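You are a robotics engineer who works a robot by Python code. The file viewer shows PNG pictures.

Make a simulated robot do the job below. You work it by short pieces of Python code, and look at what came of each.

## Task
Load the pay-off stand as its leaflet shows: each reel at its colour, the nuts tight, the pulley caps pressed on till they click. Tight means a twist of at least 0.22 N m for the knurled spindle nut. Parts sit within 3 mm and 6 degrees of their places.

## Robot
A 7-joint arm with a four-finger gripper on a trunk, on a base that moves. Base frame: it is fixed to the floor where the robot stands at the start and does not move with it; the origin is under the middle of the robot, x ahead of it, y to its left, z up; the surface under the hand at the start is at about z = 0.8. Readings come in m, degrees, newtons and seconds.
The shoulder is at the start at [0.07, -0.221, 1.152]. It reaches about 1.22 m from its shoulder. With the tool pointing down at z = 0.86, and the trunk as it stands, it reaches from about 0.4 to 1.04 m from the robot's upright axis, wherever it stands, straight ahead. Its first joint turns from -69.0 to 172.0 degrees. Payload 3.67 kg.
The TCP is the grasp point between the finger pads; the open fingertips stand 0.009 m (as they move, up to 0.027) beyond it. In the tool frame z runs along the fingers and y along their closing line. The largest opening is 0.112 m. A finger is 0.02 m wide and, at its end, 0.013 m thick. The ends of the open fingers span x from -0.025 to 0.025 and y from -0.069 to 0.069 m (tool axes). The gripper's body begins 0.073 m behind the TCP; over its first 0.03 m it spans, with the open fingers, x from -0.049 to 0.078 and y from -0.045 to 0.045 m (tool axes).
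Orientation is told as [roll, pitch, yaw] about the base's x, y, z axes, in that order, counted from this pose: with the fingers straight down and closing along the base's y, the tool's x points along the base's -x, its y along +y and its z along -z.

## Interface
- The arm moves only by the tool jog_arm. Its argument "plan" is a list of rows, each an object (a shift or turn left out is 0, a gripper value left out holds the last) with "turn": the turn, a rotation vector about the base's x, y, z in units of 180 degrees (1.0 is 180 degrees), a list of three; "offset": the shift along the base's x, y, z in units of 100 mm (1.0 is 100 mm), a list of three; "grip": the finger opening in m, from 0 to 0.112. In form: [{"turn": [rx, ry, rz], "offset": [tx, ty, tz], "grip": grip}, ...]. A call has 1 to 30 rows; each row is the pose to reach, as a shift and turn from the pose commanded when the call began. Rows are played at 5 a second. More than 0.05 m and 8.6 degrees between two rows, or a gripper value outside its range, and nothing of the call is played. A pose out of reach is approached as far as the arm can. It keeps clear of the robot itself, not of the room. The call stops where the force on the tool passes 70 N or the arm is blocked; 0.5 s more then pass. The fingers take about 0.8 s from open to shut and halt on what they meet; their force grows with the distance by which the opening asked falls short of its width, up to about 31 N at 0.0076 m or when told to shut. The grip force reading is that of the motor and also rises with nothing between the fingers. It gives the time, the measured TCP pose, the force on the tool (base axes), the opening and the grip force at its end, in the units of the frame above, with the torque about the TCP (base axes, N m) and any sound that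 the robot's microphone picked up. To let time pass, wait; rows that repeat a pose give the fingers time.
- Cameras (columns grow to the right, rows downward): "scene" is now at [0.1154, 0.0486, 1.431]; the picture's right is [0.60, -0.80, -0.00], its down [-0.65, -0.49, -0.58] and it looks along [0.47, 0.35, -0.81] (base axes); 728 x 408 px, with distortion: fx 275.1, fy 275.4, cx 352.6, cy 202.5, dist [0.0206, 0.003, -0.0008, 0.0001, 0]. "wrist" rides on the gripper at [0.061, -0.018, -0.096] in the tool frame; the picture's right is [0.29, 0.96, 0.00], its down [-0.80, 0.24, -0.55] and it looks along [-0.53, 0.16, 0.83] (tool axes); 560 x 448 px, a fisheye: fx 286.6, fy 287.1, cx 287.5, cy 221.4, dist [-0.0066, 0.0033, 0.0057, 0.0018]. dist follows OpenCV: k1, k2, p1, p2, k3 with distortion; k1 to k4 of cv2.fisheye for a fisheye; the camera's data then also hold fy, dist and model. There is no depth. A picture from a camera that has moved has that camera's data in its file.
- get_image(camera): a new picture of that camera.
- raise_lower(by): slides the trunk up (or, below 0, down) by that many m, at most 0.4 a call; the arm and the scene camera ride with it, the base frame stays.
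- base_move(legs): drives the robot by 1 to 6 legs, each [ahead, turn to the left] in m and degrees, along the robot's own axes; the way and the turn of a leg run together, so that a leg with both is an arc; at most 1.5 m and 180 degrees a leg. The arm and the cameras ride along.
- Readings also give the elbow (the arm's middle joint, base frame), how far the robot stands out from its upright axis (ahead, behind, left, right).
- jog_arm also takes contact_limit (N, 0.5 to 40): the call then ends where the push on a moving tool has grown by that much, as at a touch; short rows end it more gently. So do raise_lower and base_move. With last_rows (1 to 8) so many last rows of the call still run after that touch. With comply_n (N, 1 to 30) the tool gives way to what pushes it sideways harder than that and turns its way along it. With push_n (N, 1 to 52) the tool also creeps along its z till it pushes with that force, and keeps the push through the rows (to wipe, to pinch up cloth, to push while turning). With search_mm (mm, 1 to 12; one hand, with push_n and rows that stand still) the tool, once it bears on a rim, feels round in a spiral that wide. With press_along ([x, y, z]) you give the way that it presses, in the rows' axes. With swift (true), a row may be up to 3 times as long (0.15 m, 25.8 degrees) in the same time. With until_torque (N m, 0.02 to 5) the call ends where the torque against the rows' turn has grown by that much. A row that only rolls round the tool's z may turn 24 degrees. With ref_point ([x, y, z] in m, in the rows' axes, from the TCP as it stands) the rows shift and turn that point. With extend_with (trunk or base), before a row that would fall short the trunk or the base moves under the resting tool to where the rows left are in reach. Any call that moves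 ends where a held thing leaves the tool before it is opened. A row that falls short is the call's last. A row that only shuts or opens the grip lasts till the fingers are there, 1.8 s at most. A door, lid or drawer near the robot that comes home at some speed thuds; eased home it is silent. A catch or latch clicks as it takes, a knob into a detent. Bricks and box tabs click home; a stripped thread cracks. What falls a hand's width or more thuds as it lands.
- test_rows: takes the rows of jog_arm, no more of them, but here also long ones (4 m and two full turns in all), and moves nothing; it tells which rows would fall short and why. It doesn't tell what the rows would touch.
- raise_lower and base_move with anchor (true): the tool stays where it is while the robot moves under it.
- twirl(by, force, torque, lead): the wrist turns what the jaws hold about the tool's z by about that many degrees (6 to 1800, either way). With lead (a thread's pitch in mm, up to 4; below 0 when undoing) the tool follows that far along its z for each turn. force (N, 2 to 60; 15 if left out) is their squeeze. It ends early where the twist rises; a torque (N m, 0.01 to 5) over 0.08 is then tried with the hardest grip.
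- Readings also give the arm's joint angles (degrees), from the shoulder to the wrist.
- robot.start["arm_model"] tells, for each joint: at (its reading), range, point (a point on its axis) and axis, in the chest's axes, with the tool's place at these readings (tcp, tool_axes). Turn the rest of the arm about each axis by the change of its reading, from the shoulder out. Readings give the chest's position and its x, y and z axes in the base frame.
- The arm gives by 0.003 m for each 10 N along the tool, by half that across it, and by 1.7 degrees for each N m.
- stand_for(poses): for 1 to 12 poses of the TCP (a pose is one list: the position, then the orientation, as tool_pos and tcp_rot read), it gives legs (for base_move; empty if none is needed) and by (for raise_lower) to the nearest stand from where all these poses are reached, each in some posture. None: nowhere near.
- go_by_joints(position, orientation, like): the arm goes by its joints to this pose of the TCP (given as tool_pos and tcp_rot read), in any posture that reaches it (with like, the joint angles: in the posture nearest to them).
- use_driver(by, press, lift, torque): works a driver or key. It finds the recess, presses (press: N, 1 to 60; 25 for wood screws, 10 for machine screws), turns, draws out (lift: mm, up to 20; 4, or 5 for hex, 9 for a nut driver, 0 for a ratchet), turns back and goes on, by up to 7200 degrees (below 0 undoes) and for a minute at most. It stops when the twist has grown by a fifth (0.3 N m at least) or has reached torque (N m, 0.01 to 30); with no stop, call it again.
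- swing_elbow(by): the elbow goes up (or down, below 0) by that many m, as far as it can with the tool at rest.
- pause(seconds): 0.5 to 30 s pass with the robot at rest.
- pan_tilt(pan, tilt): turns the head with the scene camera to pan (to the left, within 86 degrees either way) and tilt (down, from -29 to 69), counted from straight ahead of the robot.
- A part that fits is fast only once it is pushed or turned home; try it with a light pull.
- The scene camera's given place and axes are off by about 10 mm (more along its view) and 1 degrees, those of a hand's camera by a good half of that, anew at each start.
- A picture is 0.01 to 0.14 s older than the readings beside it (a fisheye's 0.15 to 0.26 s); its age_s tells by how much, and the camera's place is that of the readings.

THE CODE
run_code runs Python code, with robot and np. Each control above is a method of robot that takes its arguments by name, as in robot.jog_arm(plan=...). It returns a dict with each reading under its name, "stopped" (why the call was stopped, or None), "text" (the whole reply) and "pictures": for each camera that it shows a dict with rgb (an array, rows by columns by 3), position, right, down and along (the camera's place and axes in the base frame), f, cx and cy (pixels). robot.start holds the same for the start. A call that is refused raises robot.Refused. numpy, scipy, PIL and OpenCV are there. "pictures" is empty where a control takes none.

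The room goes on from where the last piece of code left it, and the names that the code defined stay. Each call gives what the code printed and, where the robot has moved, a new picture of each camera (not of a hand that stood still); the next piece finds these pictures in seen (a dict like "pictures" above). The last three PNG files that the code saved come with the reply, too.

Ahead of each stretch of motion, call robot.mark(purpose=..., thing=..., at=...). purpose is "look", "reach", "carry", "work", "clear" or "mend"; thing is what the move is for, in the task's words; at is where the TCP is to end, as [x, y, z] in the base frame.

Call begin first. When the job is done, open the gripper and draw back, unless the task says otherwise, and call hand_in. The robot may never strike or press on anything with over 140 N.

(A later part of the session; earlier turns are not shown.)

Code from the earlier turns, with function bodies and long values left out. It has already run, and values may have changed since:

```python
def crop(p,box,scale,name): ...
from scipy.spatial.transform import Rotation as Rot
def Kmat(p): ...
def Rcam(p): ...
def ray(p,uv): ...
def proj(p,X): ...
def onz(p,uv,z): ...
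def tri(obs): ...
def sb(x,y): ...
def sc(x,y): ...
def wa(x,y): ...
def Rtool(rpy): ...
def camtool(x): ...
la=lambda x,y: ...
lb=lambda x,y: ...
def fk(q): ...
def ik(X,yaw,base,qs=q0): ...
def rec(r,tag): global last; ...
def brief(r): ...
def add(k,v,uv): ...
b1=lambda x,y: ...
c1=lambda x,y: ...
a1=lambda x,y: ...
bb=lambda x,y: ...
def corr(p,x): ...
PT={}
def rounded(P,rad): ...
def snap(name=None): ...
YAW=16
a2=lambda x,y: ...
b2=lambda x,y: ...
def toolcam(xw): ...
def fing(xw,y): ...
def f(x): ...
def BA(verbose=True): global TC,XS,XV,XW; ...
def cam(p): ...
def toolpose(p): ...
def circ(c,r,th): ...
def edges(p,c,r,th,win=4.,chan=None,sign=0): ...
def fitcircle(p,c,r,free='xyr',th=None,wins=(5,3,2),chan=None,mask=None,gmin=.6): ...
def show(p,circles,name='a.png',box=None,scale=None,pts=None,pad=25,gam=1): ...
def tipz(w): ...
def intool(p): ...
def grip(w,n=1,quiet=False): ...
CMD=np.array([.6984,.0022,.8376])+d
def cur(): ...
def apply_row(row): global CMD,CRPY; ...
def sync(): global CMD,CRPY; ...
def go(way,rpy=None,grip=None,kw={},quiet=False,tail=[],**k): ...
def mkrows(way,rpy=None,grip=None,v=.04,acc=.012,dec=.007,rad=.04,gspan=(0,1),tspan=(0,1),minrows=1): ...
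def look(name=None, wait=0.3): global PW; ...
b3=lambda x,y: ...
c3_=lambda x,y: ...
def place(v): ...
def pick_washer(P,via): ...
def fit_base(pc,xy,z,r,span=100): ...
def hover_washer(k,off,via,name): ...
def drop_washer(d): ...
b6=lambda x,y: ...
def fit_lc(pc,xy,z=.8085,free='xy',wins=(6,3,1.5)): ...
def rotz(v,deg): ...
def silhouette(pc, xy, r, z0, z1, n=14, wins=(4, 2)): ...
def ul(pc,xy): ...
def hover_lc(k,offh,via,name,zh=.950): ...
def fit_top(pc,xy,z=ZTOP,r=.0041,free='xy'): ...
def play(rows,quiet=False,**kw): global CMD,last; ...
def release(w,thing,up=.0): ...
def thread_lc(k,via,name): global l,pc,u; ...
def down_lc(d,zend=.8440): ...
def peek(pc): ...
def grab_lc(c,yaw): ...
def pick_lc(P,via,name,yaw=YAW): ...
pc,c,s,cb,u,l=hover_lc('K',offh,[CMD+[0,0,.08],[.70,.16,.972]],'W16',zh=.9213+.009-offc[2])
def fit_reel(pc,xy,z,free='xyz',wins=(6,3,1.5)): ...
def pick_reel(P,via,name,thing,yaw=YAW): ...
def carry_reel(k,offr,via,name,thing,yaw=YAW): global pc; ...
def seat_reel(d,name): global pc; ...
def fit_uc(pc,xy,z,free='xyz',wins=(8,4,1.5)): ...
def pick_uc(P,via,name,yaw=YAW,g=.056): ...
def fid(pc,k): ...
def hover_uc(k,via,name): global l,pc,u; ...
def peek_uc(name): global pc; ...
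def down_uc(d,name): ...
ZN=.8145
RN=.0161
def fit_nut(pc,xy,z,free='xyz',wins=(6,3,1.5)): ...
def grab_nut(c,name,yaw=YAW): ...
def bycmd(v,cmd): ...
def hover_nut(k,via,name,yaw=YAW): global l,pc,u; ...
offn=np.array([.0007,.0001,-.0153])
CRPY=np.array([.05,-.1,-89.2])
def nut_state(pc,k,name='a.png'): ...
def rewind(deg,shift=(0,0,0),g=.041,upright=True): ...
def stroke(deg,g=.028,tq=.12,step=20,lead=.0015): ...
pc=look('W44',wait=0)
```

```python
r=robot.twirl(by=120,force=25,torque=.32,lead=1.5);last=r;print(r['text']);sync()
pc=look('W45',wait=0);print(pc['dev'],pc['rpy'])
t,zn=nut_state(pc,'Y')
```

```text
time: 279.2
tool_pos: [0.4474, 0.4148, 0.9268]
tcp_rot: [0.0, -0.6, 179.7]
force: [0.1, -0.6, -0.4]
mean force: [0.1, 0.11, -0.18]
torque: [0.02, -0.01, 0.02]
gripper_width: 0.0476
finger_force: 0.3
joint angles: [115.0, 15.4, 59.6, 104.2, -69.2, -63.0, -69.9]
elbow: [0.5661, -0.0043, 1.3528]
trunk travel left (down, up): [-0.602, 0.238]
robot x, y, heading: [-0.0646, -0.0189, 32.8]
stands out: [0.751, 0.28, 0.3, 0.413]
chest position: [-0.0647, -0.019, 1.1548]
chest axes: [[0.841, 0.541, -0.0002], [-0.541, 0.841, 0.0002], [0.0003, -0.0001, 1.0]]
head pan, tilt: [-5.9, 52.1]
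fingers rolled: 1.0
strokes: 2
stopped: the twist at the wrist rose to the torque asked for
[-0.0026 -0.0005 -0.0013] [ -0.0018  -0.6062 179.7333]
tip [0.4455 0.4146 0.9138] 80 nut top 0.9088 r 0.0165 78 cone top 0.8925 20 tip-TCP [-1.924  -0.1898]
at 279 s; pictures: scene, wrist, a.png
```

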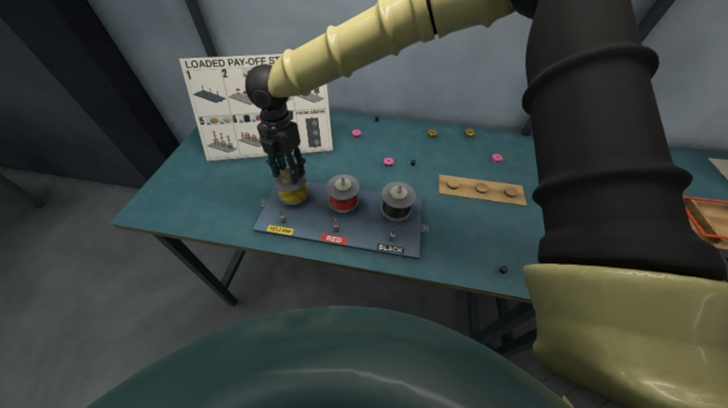

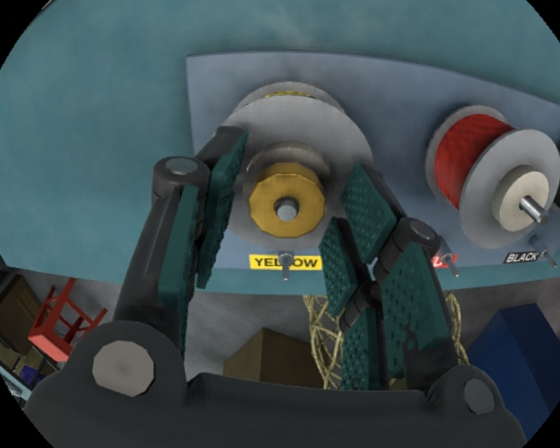

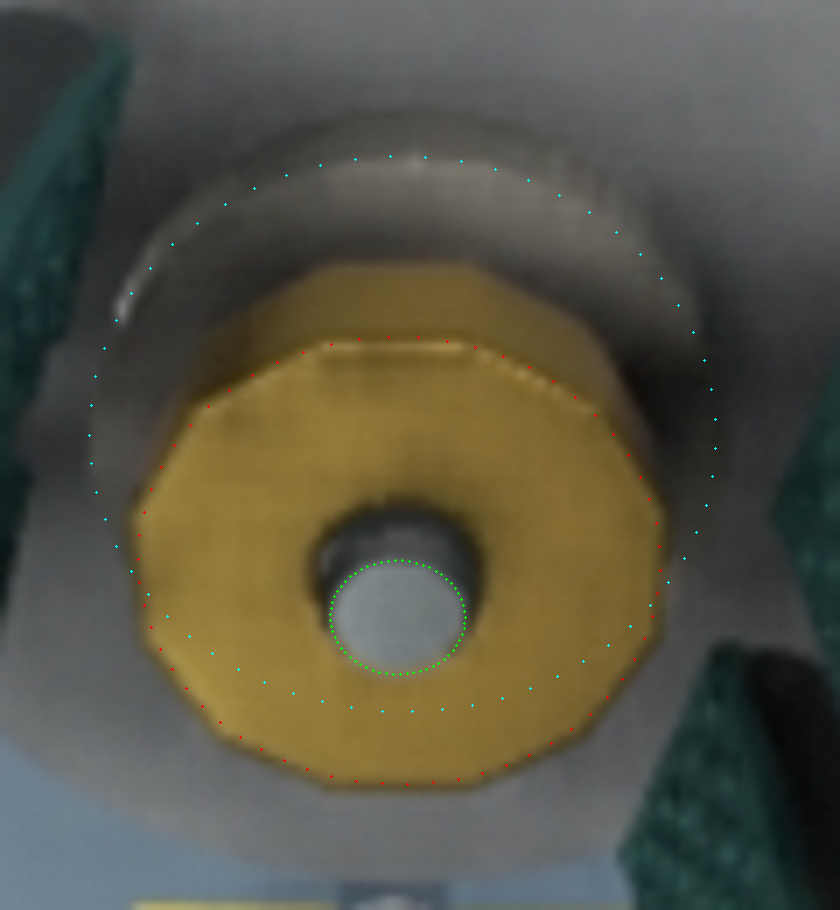

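```python
def mkrows(way,rpy=None,grip=None,v=.04,acc=.012,dec=.007,rad=.04,gspan=(0,1),tspan=(0,1),minrows=1,tskip=(0,0)):
    p0,e0=cur();path=rounded([p0]+list(way),rad)
    sl=np.r_[0,np.cumsum(np.linalg.norm(np.diff(path,axis=0),axis=1))];L=sl[-1]
    rv=np.zeros(3)
    if rpy is not None:
        if np.isscalar(rpy): rpy=[0,0,rpy]
        rv=Rot.from_matrix(Rtool(rpy)@Rtool(e0).T).as_rotvec()
    ang=np.degrees(np.linalg.norm(rv))
    n=max(minrows,1,sum(tskip)+1)
    while True:
        st=np.array([min(v,acc*(i+1),dec*(n-i-.5)) for i in range(n)])
        fr=np.cumsum(st)/st.sum()
        m=n-sum(tskip);w=np.array([min(1,.5*(i+1),.35*(m-i)) for i in range(m)])
        ft=np.r_[np.zeros(tskip[0]),np.cumsum(w)/w.sum(),np.ones(tskip[1])]
        if st.sum()>=L and ang*np.diff(np.r_[0,ft]).max()<=8.4: break
        n+=1
    g0=last['gripper_width'];rows=[]
    for f_,t_ in zip(fr,ft):
        p=np.array([np.interp(f_*L,sl,path[:,k]) for k in range(3)])
        row={'offset':((p-p0)*10).tolist(),'turn':(rv*t_/np.pi).tolist()}
        if grip is not None and f_>gspan[0]:
            u_=np.clip((f_-gspan[0])/max(gspan[1]-gspan[0],1e-6),0,1)
            row['grip']=float(grip) if abs(grip-g0)<.02 else float(np.clip(g0+(grip-g0)*u_,0,.112))
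        rows.append(row)
    return rows
def pick_nut(P,via,name,yaw=YAW,**k):
    robot.mark(purpose='reach',thing='knurled spindle nut',at=[P[0],P[1],.832])
    r=go(via+[[P[0],P[1],.90],[P[0],P[1],.866]],yaw,rad=.04,**k)
    pc=look(name,wait=0);print(pc['dev'],pc['rpy'])
    c,h,i=fit_nut(pc,P,ZN,free='xy');show(pc,[(c,RN),(h,.0053)],pad=40,name='b.png')
    assert i['n']>50 and np.linalg.norm((c-P)[:2])<.005 and np.linalg.norm((c-h)[:2])<.001
    return c
CMD[2]-=.0008
robot.mark(purpose='clear',thing='knurled spindle nut',at=(CMD+[0,0,.04]).tolist())
c=pick_nut(PT['nut2'],[CMD+[0,0,.05],[.68,.25,.965]],'W46',tskip=(2,2))
```

```text
{'stopped': None, 'time': 285.1, 'tool_pos': [0.9182, 0.131, 0.8664], 'tcp_rot': [0.1, 0.0, 16.1], 'force': [-0.2, 0.4, 0.7], 'torque': [-0.01, -0.01, 0.0], 'gripper_width': 0.0476, 'finger_force': 0.1, 'joint angles': [114.4, 32.8, 30.9, 70.1, -50.0, -59.5, 31.5]}
   cmd [0.9181 0.1303 0.866 ] dev [0.1024 0.6807 0.4   ]
[ 0.0006  0.0014 -0.0017] [ 0.0913  0.0649 16.2228]
nut [0.9177 0.1291 0.8145] 51 0.47 hole [0.9177 0.1291 0.8145] 90 0.17
at 285 s; pictures: scene, wrist, b.png
```

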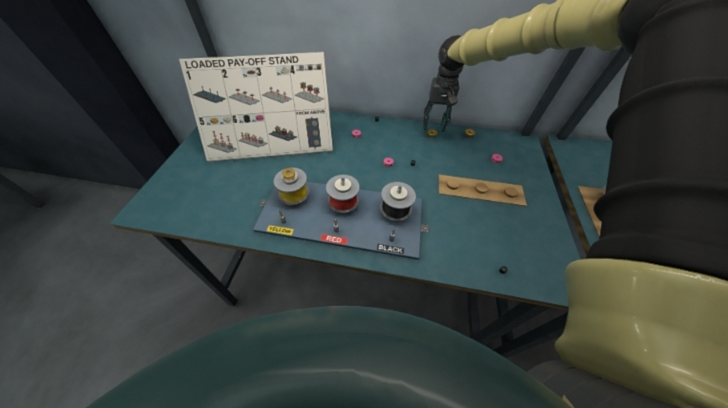

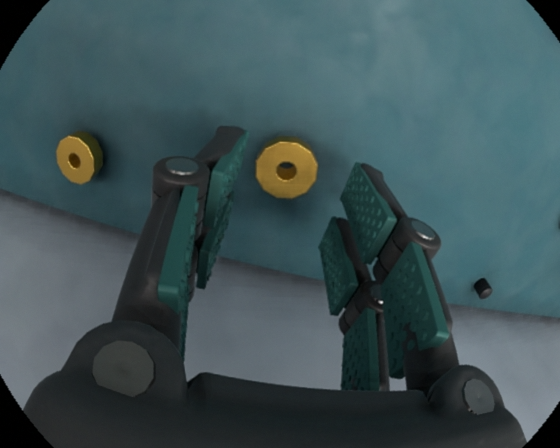

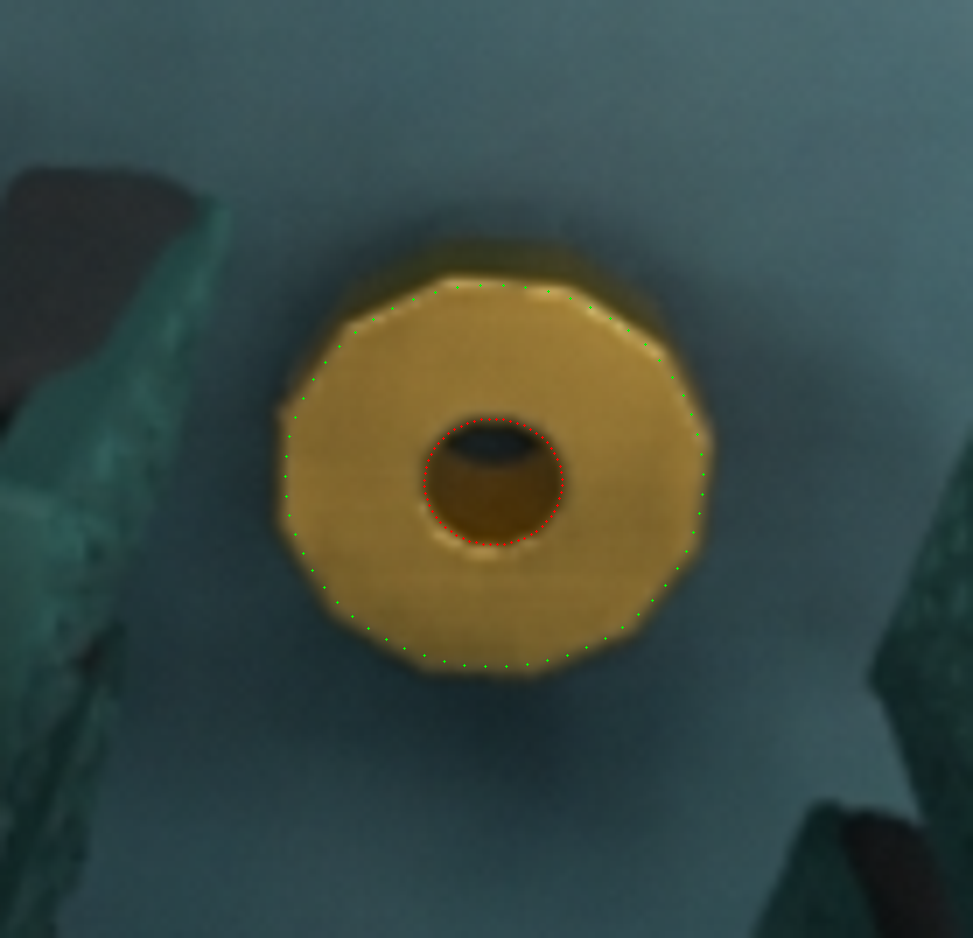

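```python
RN=.0164
c2,h2,i=fit_nut(pc,c,ZN,free='xyz')
cc=np.array([*(.5*(c+c2))[:2],np.clip(.5*(c2[2]+ZN),.8135,.816)])
offn=grab_nut(cc,'W46g');offn=.6*offn+.4*np.array([0,0,-.0168]);print(offn)
c,s,cu=hover_nut('R',[CMD+[0,0,.08],[.66,.22,.975]],'W47')
```

```text
Traceback (most recent call last):
  File "code83", line 3, in <module>
    c2,h2,i=fit_nut(pc,c,ZN,free='xyz')
            ~~~~~~~^^^^^^^^^^^^^^^^^^^^
  File "code68", line 4, in fit_nut
    h,_,j=fitcircle(pc,[xy[0],xy[1],z],.0053,free='xy',wins=wins,chan=[-.577]*3)
          ~~~~~~~~~^^^^^^^^^^^^^^^^^^^^^^^^^^^^^^^^^^^^^^^^^^^^^^^^^^^^^^^^^^^^^
  File "code18", line 59, in fitcircle
    E=E[ok];d=ray(p,E);o=p['position']
              ~~~^^^^^
  File "code2", line 12, in ray
    n=n.reshape(-1,2)
      ^^^^^^^^^
AttributeError: 'NoneType' object has no attribute 'reshape'
at 285 s; pictures: none, as the robot has not moved
```

```python
pc=look('W46',wait=0)
c2,h2,i=fit_nut(pc,c,ZN,free='xyz')
cc=np.array([*(.5*(c+c2))[:2],np.clip(.5*(c2[2]+ZN),.8135,.816)])
offn=grab_nut(cc,'W46g');offn=.6*offn+.4*np.array([0,0,-.0168]);print(offn)
assert .029<last['gripper_width']<.034 and np.linalg.norm(offn[:2])<.002
c,s,cu=hover_nut('R',[CMD+[0,0,.08],[.66,.22,.975]],'W47')
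```

```text
nut [0.9171 0.1287 0.8162] 85 0.25 hole [0.917  0.1287 0.8162] 90 0.08
{'stopped': None, 'time': 287.4, 'tool_pos': [0.9174, 0.13, 0.8326], 'tcp_rot': [0.1, 0.1, 16.1], 'force': [0.4, -1.0, -0.4], 'torque': [-0.01, 0.02, -0.01], 'gripper_width': 0.0313, 'finger_force': 25.1, 'joint angles': [111.9, 32.9, 31.3, 69.8, -50.8, -57.6, 31.7]}
   cmd [0.9174 0.1289 0.8324] dev [-0.0232  1.0747  0.2366]
nut [0.917  0.1287 0.8162] 68 0.3 hole [0.9167 0.1286 0.8162] 81 0.27
in hand [-0.0004 -0.0002 -0.0161] [-0.0007 -0.0003 -0.0161]
[-0.0004 -0.0002 -0.0164]
{'stopped': None, 'time': 291.3, 'tool_pos': [0.4868, 0.2721, 0.9523], 'tcp_rot': [0.1, 0.1, 16.1], 'force': [-0.2, 0.2, -2.3], 'torque': [0.05, 0.02, 0.02], 'gripper_width': 0.0313, 'finger_force': 25.6, 'joint angles': [138.0, 15.6, 33.8, 118.2, -51.8, -43.0, 77.8]}
   cmd [0.4864 0.2713 0.9527] dev [ 0.3651  0.8347 -0.3993]
[ 0.0007  0.0017 -0.0017] [ 0.087   0.2588 16.1859]
nut [0.4871 0.272  0.9338] 57 0.39 hole [0.4874 0.2718 0.9338] 63 0.26
in hand [ 0.0006  0.0007 -0.0188]
post [0.3955 0.2444 0.8385] 0.0064 81 0.08 -> spindle [0.4872 0.2696]  reel [0.4859 0.27   0.883 ] 49 0.12  prior [0.486  0.2711]
mm from hole: post [ 0.107  -2.3098] reel [-1.1734 -1.9274] cone [-1.2187 -2.8163] 27
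at 291 s; pictures: scene, wrist, a.png
```

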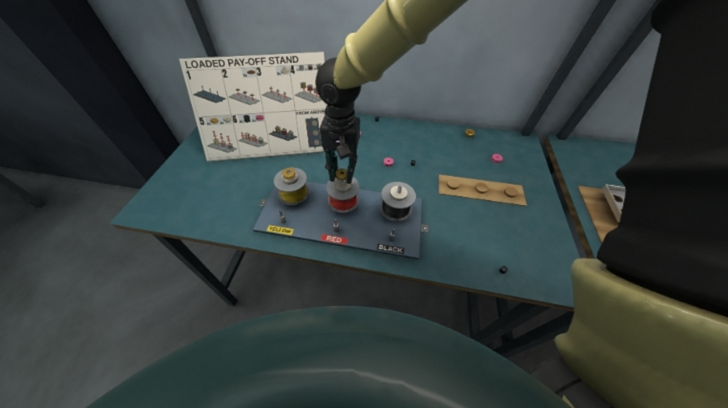

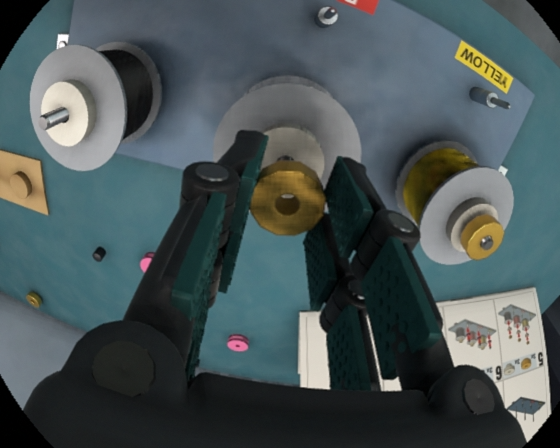

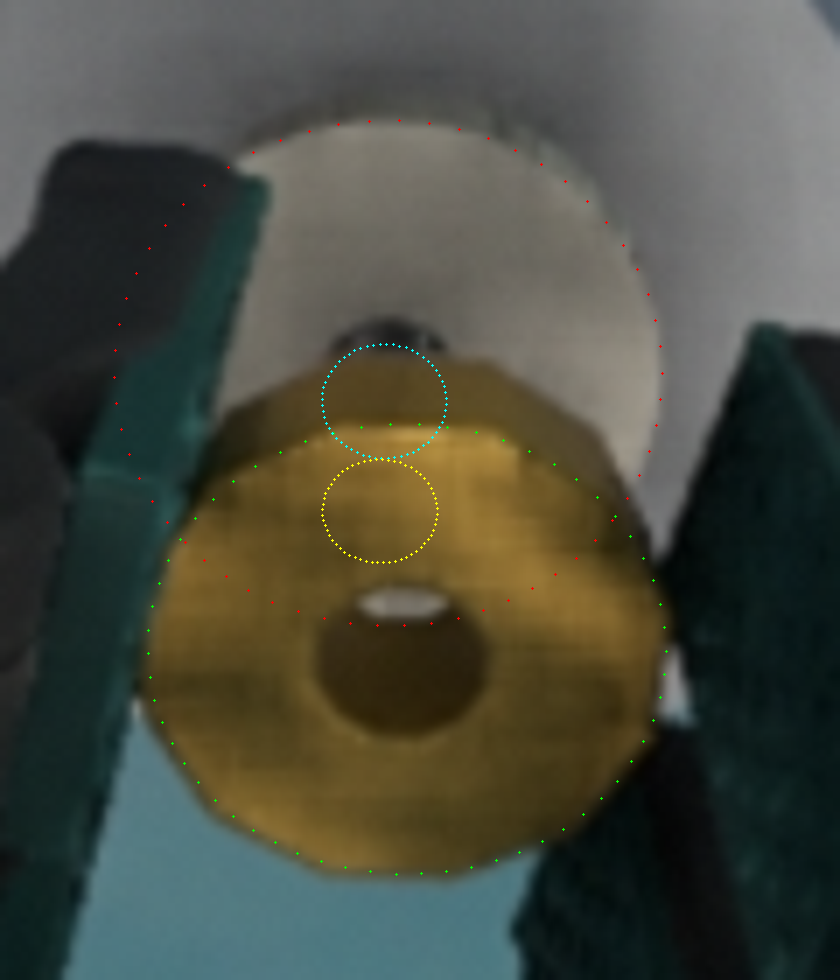

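```python
offn=np.array([-.0003,0,-.0168])
def down_nut(d,name):
    global pc
    xy=CMD[:2]+d
    r=go([[*xy,CMD[2]-.002],[*xy,.929]],v=.004,acc=.002,dec=.004,rad=.001,kw=dict(contact_limit=4))
    pc=look(name,wait=0);print(pc['dev'])
    n0=CMD+offn
    show(pc,[(n0,RN),([*n0[:2],.9138],.0041)],box=(230,120,350,260),gam=.8);return r
r=down_nut(np.array([.0004,-.0016]),'W48')
s,cr,cs,rs=fid(pc,'R');print((s-(CMD+offn)[:2])*1000)
```

```text
{'stopped': "stopped in row 4: the force on the tool changed by as much as was asked; the commanded pose now lies on the row's line, as far along as the tool got", 'time': 292.7, 'tool_pos': [0.4865, 0.271, 0.9483], 'tcp_rot': [0.1, 0.1, 16.1], 'force': [-1.0, 0.5, -0.9], 'torque': [0.03, -0.02, -0.01], 'gripper_width': 0.0313, 'finger_force': 25.0, 'joint angles': [137.8, 15.3, 33.3, 118.4, -52.0, -42.2, 77.9]}
   cmd [0.4868 0.2697 0.9483] dev [-0.3349  1.3347  0.    ]
[ 0.0002  0.0016 -0.0025]
post [0.3952 0.2447 0.8385] 0.0065 82 0.09 -> spindle [0.4869 0.2699]  reel [0.4859 0.2704 0.8859] 50 0.11  prior [0.486  0.2711]
[0.3269 0.1898]
at 293 s; pictures: scene, wrist, a.png
```

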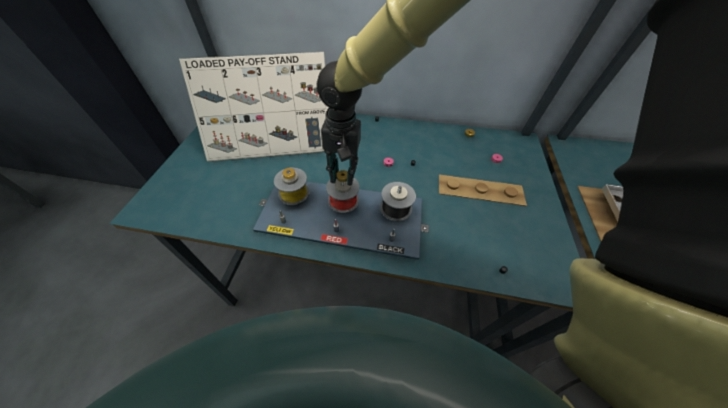

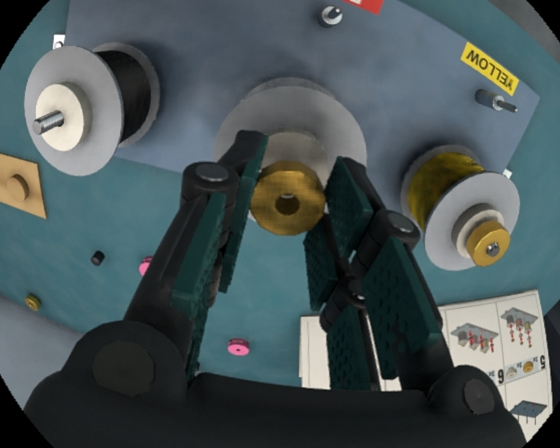

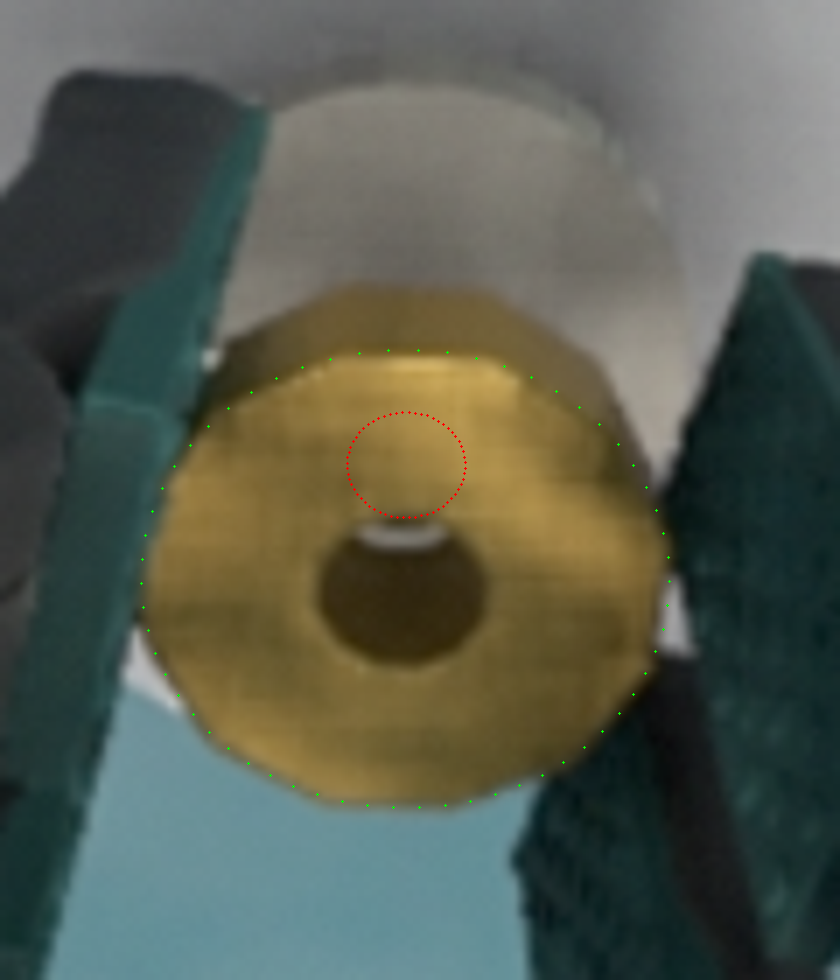

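```python
robot.mark(purpose='work',thing='knurled spindle nut',at=[CMD[0],CMD[1],.927])
o=(u*(-.0003)*10).tolist()+[0];keep=CMD[:2]+np.array(o[:2])/10
rows=[{'offset':o,'turn':[0,0,-a/180]} for a in (3,10,20,32,44,56,68,80,90)]
r=play(rows,push_n=5,until_torque=.15)
print(r['text'])
```

```text
{'stopped': None, 'time': 294.9, 'tool_pos': [0.4868, 0.2698, 0.9355], 'tcp_rot': [0.0, 0.0, -74.0], 'force': [-1.4, 0.9, 0.5], 'torque': [0.09, 0.0, 0.05], 'gripper_width': 0.0313, 'finger_force': 25.3, 'joint angles': [145.4, -3.4, 18.1, 118.5, -15.8, -28.4, 137.6]}
   cmd [0.4868 0.2698 0.9355] dev [0. 0. 0.]
time: 294.9
tool_pos: [0.4868, 0.2698, 0.9355]
tcp_rot: [0.0, 0.0, -74.0]
force: [-1.4, 0.9, 0.5]
torque: [0.09, 0.0, 0.05]
gripper_width: 0.0313
finger_force: 25.3
joint angles: [145.4, -3.4, 18.1, 118.5, -15.8, -28.4, 137.6]
elbow: [0.3623, 0.0445, 1.5584]
joints allow a turn about the tool's z of: [50.0, -350.0]
trunk travel left (down, up): [-0.602, 0.238]
robot x, y, heading: [-0.0646, -0.0189, 32.8]
stands out: [0.69, 0.28, 0.3, 0.3]
chest position: [-0.0651, -0.0202, 1.1534]
chest axes: [[0.841, 0.541, 0.0001], [-0.541, 0.841, 0.0001], [0.0, -0.0002, 1.0]]
head pan, tilt: [-5.9, 52.1]
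at 295 s; pictures: scene, wrist
```

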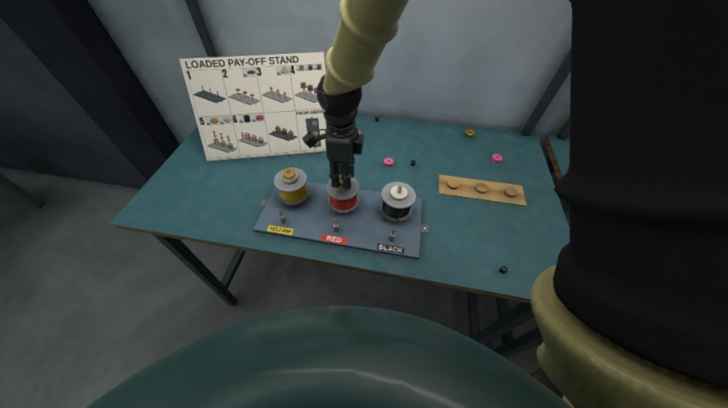

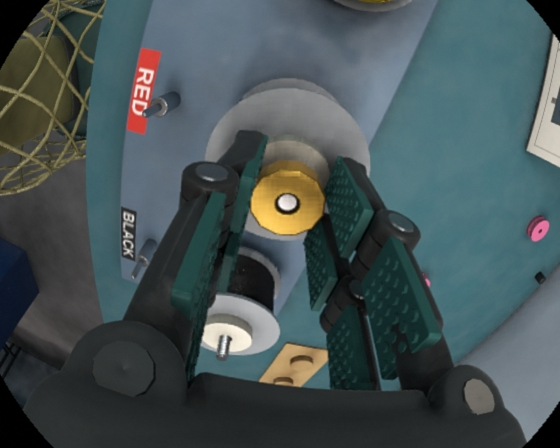

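```python
CMD[:2]=keep;CRPY=np.array([0,0,-74.])
r=play([{'offset':[0,0,-.015]},{'offset':[0,0,-.035]},{'offset':[0,0,-.055]}],contact_limit=4)
def run_down(k,name,deg=325,nmax=5):
    global pc
    tot=0
    for n in range(nmax):
        F=np.array(last['force']);sh=np.clip(F[:2]/6700*.5,-.0005,.0005) if np.hypot(*F[:2])>2 else np.zeros(2)
        r=rewind(deg,[*sh,0]);y0=CRPY[2]
        r=stroke(deg,tq=.12,step=20 if n<4 else 14)
        pc=look(name+str(n),wait=0)
        try: t,zn=nut_state(pc,k)
        except Exception as e: print(e)
        if r['stopped']: print('stop in stroke',n+1,'after',tot+(y0-r['tcp_rot'][2])%360);return True
        tot+=deg
        if np.linalg.norm(r['force'])>9: print('high force');return False
    return False
pc=look('W49',wait=0);t,zn=nut_state(pc,'R',name='b.png')
print(run_down('R','W50_',nmax=2))
```

```text
{'stopped': "stopped in row 3: the force on the tool changed by as much as was asked; the commanded pose now lies on the row's line, as far along as the tool got", 'time': 296.0, 'tool_pos': [0.4868, 0.2698, 0.9355], 'tcp_rot': [0.0, 0.1, -74.1], 'force': [-1.9, 0.0, 0.3], 'torque': [0.03, -0.03, -0.02], 'gripper_width': 0.0313, 'finger_force': 24.7, 'joint angles': [145.4, -3.4, 18.1, 118.6, -15.6, -28.3, 137.5]}
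   cmd [0.4866 0.2695 0.9355] dev [0.2244 0.2855 0.    ]
tip [0.4875 0.2706 0.9138] 30 nut top 0.9148 r 0.0167 27 cone top 0.8983 10 tip-TCP [0.8943 1.1009]
{'stopped': None, 'time': 300.2, 'tool_pos': [0.4872, 0.2693, 0.9351], 'tcp_rot': [0.0, 0.1, -108.7], 'force': [0.0, -1.2, 0.0], 'torque': [0.0, 0.01, 0.02], 'gripper_width': 0.0406, 'finger_force': 0.1, 'joint angles': [117.0, 32.8, 58.5, 118.6, -76.6, -65.9, -141.9]}
   cmd [0.4866 0.2695 0.9355] dev [ 0.6244 -0.2145 -0.4   ]
{'stopped': None, 'time': 304.8, 'tool_pos': [0.4867, 0.2709, 0.9333], 'tcp_rot': [0.1, 0.1, -73.9], 'force': [-2.0, 1.9, 0.9], 'torque': [0.07, 0.11, 0.02], 'gripper_width': 0.0317, 'finger_force': 10.2, 'joint angles': [145.1, -2.7, 18.5, 118.6, -17.6, -28.2, 139.2]}
   cmd [0.4866 0.2695 0.9341] dev [ 0.1244  1.3855 -0.8458]
tip [0.4855 0.2714 0.9138] 32 nut top 0.9123 r 0.0168 26 cone top 0.9017 25 tip-TCP [-1.0645  1.919 ]
{'stopped': None, 'time': 309.3, 'tool_pos': [0.4859, 0.2704, 0.9336], 'tcp_rot': [0.0, 0.1, -108.9], 'force': [-0.1, 0.3, -0.2], 'torque': [0.01, 0.02, -0.01], 'gripper_width': 0.0406, 'finger_force': 0.0, 'joint angles': [116.5, 32.9, 58.8, 118.7, -77.1, -66.1, -141.4]}
   cmd [0.4864 0.2697 0.9341] dev [-0.5264  0.7438 -0.5458]
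{'stopped': None, 'time': 314.0, 'tool_pos': [0.485, 0.2701, 0.9307], 'tcp_rot': [0.0, 0.1, -74.1], 'force': [1.2, 2.5, -0.3], 'torque': [0.11, -0.14, -0.01], 'gripper_width': 0.0316, 'finger_force': 11.7, 'joint angles': [144.5, -1.6, 19.4, 118.7, -20.8, -28.6, 142.0]}
   cmd [0.4864 0.2697 0.9328] dev [-1.4264  0.4438 -2.0917]
tip [0.4873 0.2683 0.9138] 90 nut top 0.9129 r 0.0165 77 cone top 0.891 25 tip-TCP [ 0.9037 -1.3359]
False
at 314 s; pictures: scene, wrist, b.png, a.png
```

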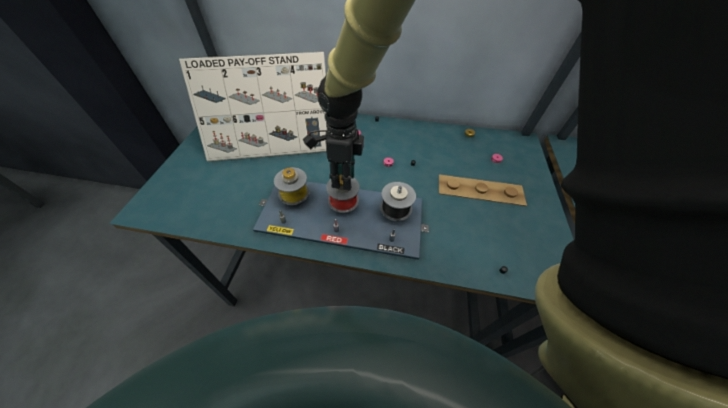

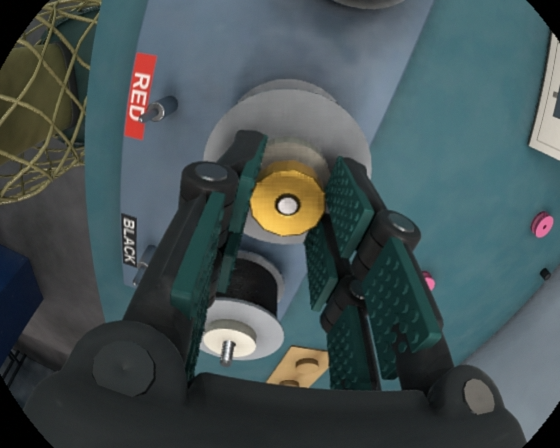

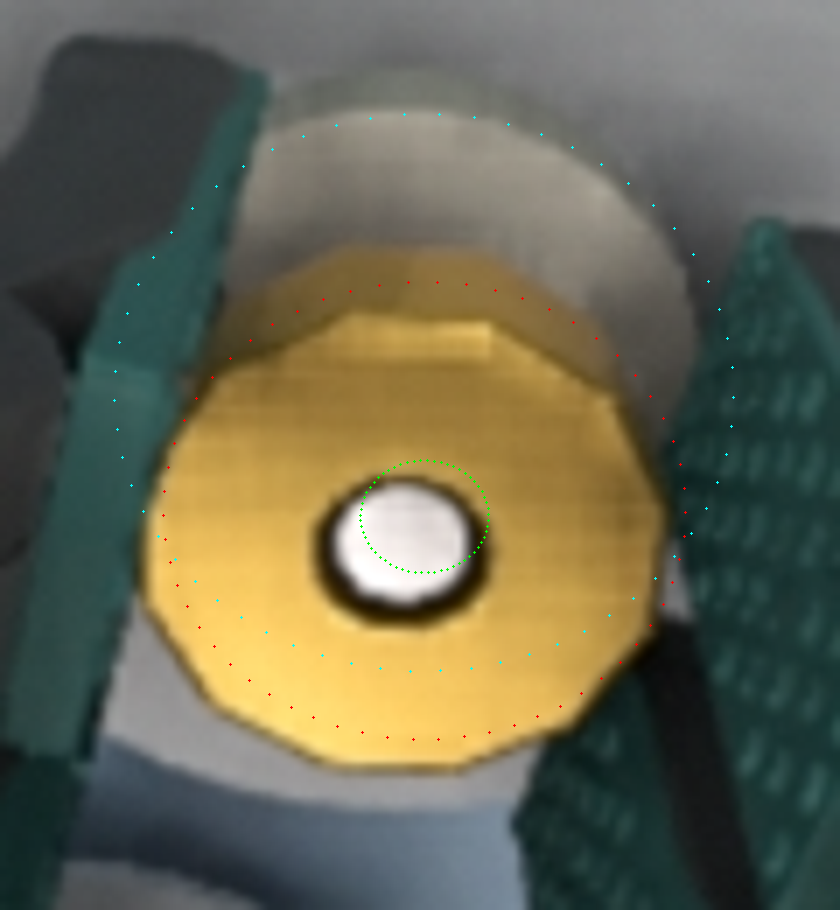

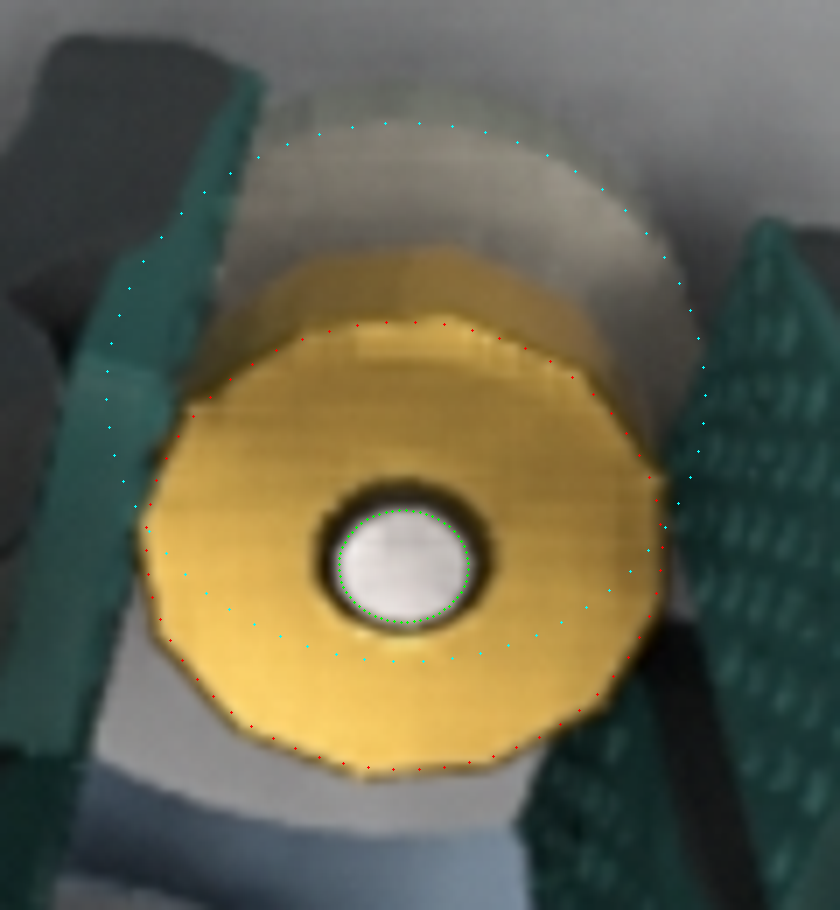

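```python
def nut_state(pc,k,name='a.png'):
    t,rt,j=fitcircle(pc,[*CMD[:2],.9138],.0041,free='xy',wins=(6,3,1.5),chan=[.2,.4,.9],gmin=.8)
    c,rn,i=fitcircle(pc,[*t[:2],CMD[2]-.017],RN,free='xyr',wins=(5,2,1.5),chan=[.7,.5,-.2],gmin=.7)
    u,l=ul(pc,t);o=pc['position'];f=((t-o)[:2]@u)/((c-o)[:2]@u);zn=o[2]+(c[2]-o[2])*f
    print('   tip over nut mm',round((.9138-zn)*1000,1),'r',round(rn*f,4),j['n'],i['n'],'tip-TCP',(t-CMD)[:2]*1000)
    show(pc,[(t,rt),([*t[:2],zn],rn*f)],box=(230,125,350,255),name=name,gam=.9);return t,zn
def run_down(k,name,steps,deg=325):
    global pc
    tot=0
    for n,step in enumerate(steps):
        F=np.array(last['force']);sh=np.clip(F[:2]/6700*.5,-.0005,.0005) if np.hypot(*F[:2])>2 else np.zeros(2)
        r=rewind(deg,[*sh,0]);y0=CRPY[2]
        r=stroke(deg,tq=.12,step=step)
        pc=look(name+str(n),wait=0)
        try: t,zn=nut_state(pc,k)
        except Exception as e: print(e)
        if r['stopped']: print('stop in stroke',n+1,'after',tot+(y0-r['tcp_rot'][2])%360);return True
        tot+=deg
        if np.linalg.norm(r['force'])>9: print('high force');return False
    return False
ok=run_down('R','W51_',[21,21,14]);print(ok)
```

```text
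{'stopped': None, 'time': 318.1, 'tool_pos': [0.4872, 0.2708, 0.9294], 'tcp_rot': [0.1, 0.0, -108.8], 'force': [0.5, -0.3, -0.6], 'torque': [0.02, 0.02, 0.0], 'gripper_width': 0.0413, 'finger_force': 0.0, 'joint angles': [116.0, 33.0, 59.1, 118.6, -77.5, -66.3, -141.4]}
   cmd [0.4865 0.2698 0.9328] dev [ 0.6841  0.9572 -3.3917]
{'stopped': None, 'time': 322.7, 'tool_pos': [0.4863, 0.27, 0.9292], 'tcp_rot': [-0.2, 0.3, -74.1], 'force': [-3.0, 2.9, -0.7], 'torque': [0.06, 0.1, 0.02], 'gripper_width': 0.032, 'finger_force': 14.2, 'joint angles': [143.8, -0.2, 20.2, 118.6, -23.8, -29.0, 144.6]}
   cmd [0.4865 0.2698 0.9314] dev [-0.2159  0.1572 -2.2375]
   tip over nut mm 2.3 r 0.0166 90 83 tip-TCP [ 0.9358 -1.6964]
{'stopped': None, 'time': 326.7, 'tool_pos': [0.4865, 0.2698, 0.9298], 'tcp_rot': [0.1, 0.0, -108.6], 'force': [1.0, 1.5, 0.2], 'torque': [0.01, -0.03, -0.02], 'gripper_width': 0.0412, 'finger_force': 0.1, 'joint angles': [115.7, 33.1, 59.4, 118.5, -77.7, -66.7, -141.5]}
   cmd [0.4863 0.2701 0.9314] dev [ 0.208  -0.2592 -1.6375]
{'stopped': None, 'time': 331.3, 'tool_pos': [0.486, 0.2698, 0.9277], 'tcp_rot': [-0.1, 0.3, -74.0], 'force': [-1.1, 2.2, 0.3], 'torque': [0.12, 0.03, -0.01], 'gripper_width': 0.0326, 'finger_force': 15.0, 'joint angles': [143.3, 0.8, 21.0, 118.6, -26.6, -29.4, 147.0]}
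   cmd [0.4863 0.2701 0.9301] dev [-0.292  -0.2592 -2.3833]
   tip over nut mm 3.8 r 0.0166 90 80 tip-TCP [ 1.1187 -1.5801]
{'stopped': None, 'time': 335.4, 'tool_pos': [0.4865, 0.2698, 0.9275], 'tcp_rot': [0.0, 0.1, -108.7], 'force': [0.1, -0.3, 0.5], 'torque': [-0.01, -0.01, -0.02], 'gripper_width': 0.041, 'finger_force': 0.1, 'joint angles': [115.1, 33.3, 59.8, 118.7, -78.2, -66.9, -141.1]}
   cmd [0.4862 0.2702 0.9301] dev [ 0.2901 -0.4234 -2.5833]
{'stopped': 'stopped in row 14: the torque grew by the amount asked; the commanded pose is now the measured one', 'time': 339.2, 'tool_pos': [0.4855, 0.2704, 0.9259], 'tcp_rot': [0.2, -0.4, 90.1], 'force': [-1.4, 0.8, 1.3], 'torque': [0.02, 0.04, -0.05], 'gripper_width': 0.0311, 'finger_force': 10.9, 'joint angles': [127.0, 25.4, 45.1, 118.6, -68.5, -53.2, 15.2]}
   cmd [0.4855 0.2704 0.9259] dev [0. 0. 0.]
time: 339.2
tool_pos: [0.4855, 0.2704, 0.9259]
tcp_rot: [0.2, -0.4, 90.1]
force: [-1.4, 0.8, 1.3]
torque: [0.02, 0.04, -0.05]
gripper_width: 0.0311
finger_force: 10.9
joint angles: [127.0, 25.4, 45.1, 118.6, -68.5, -53.2, 15.2]
elbow: [0.558, -0.1154, 1.4255]
joints allow a turn about the tool's z of: [220.0, -190.0]
trunk travel left (down, up): [-0.603, 0.237]
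robot x, y, heading: [-0.0646, -0.0189, 32.8]
stands out: [0.678, 0.28, 0.3, 0.514]
chest position: [-0.0637, -0.0206, 1.1546]
chest axes: [[0.841, 0.5411, -0.0001], [-0.5411, 0.841, 0.0005], [0.0003, -0.0003, 1.0]]
head pan, tilt: [-5.9, 52.1]
stopped in row 14: the torque grew by the amount asked; the commanded pose is now the measured one
   tip over nut mm 4.4 r 0.0163 86 76 tip-TCP [-0.0604  0.601 ]
stop in stroke 3 after 810.9
True
at 339 s; pictures: scene, wrist, a.png
```

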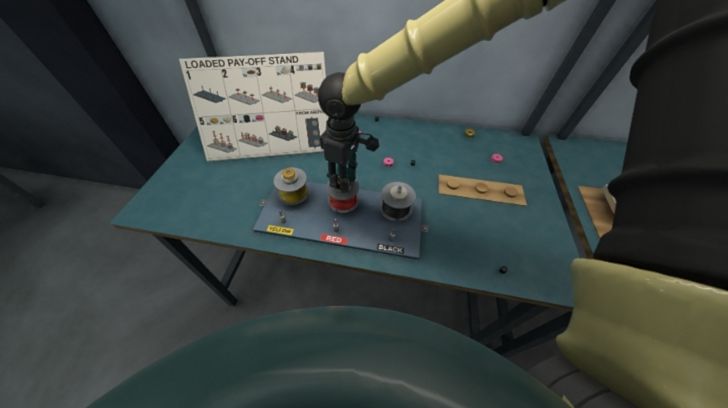

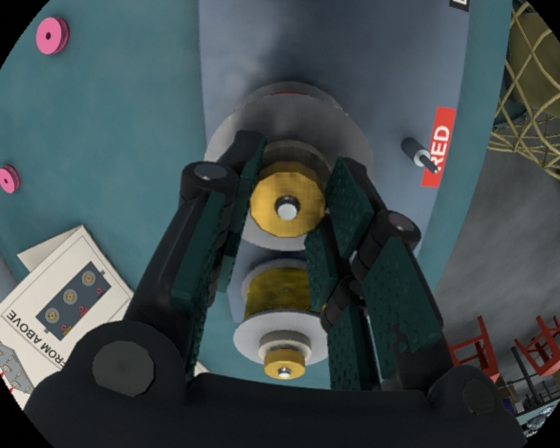

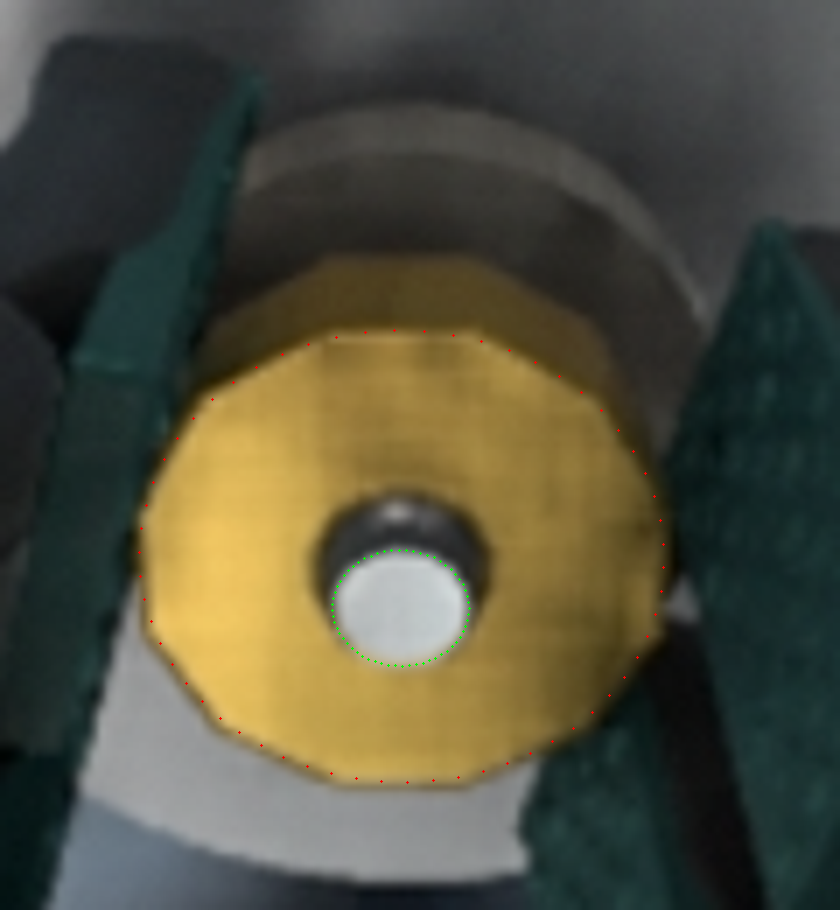

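```python
r=robot.twirl(by=120,force=25,torque=.32,lead=1.5);last=r;print(r['text']);sync()
pc=look('W52',wait=0);t,zn=nut_state(pc,'R')
Sx=corr(robot.get_image(camera='scene')['pictures']['scene'],XS+XV['S1'])
wc=CMD+[0,0,.2215]
show(Sx,[(wc,.05),(wc,.06),(CMD+[0,0,.15],.05),(CMD+[0,0,.09],.05)],box=(290,50,410,200),name='b.png',gam=.5,pts=proj(Sx,wc))
```

```text
time: 349.4
tool_pos: [0.4856, 0.2704, 0.9263]
tcp_rot: [0.4, -0.5, 87.2]
force: [0.5, -0.9, 0.1]
mean force: [-0.27, -0.05, 0.19]
torque: [-0.01, 0.0, 0.04]
gripper_width: 0.0477
finger_force: 0.0
joint angles: [128.0, 24.6, 43.7, 118.7, -67.2, -51.6, 17.3]
elbow: [0.5535, -0.1154, 1.4303]
trunk travel left (down, up): [-0.602, 0.238]
robot x, y, heading: [-0.0646, -0.0189, 32.8]
stands out: [0.679, 0.28, 0.3, 0.508]
chest position: [-0.0637, -0.0204, 1.1546]
chest axes: [[0.841, 0.541, -0.0002], [-0.541, 0.841, 0.0003], [0.0003, -0.0001, 1.0]]
head pan, tilt: [-5.9, 52.1]
fingers rolled: 1.0
strokes: 2
stopped: the twist at the wrist rose to the torque asked for
   tip over nut mm 4.6 r 0.0162 85 78 tip-TCP [-0.181  0.677]
at 349 s; pictures: scene, wrist, a.png, b.png
```

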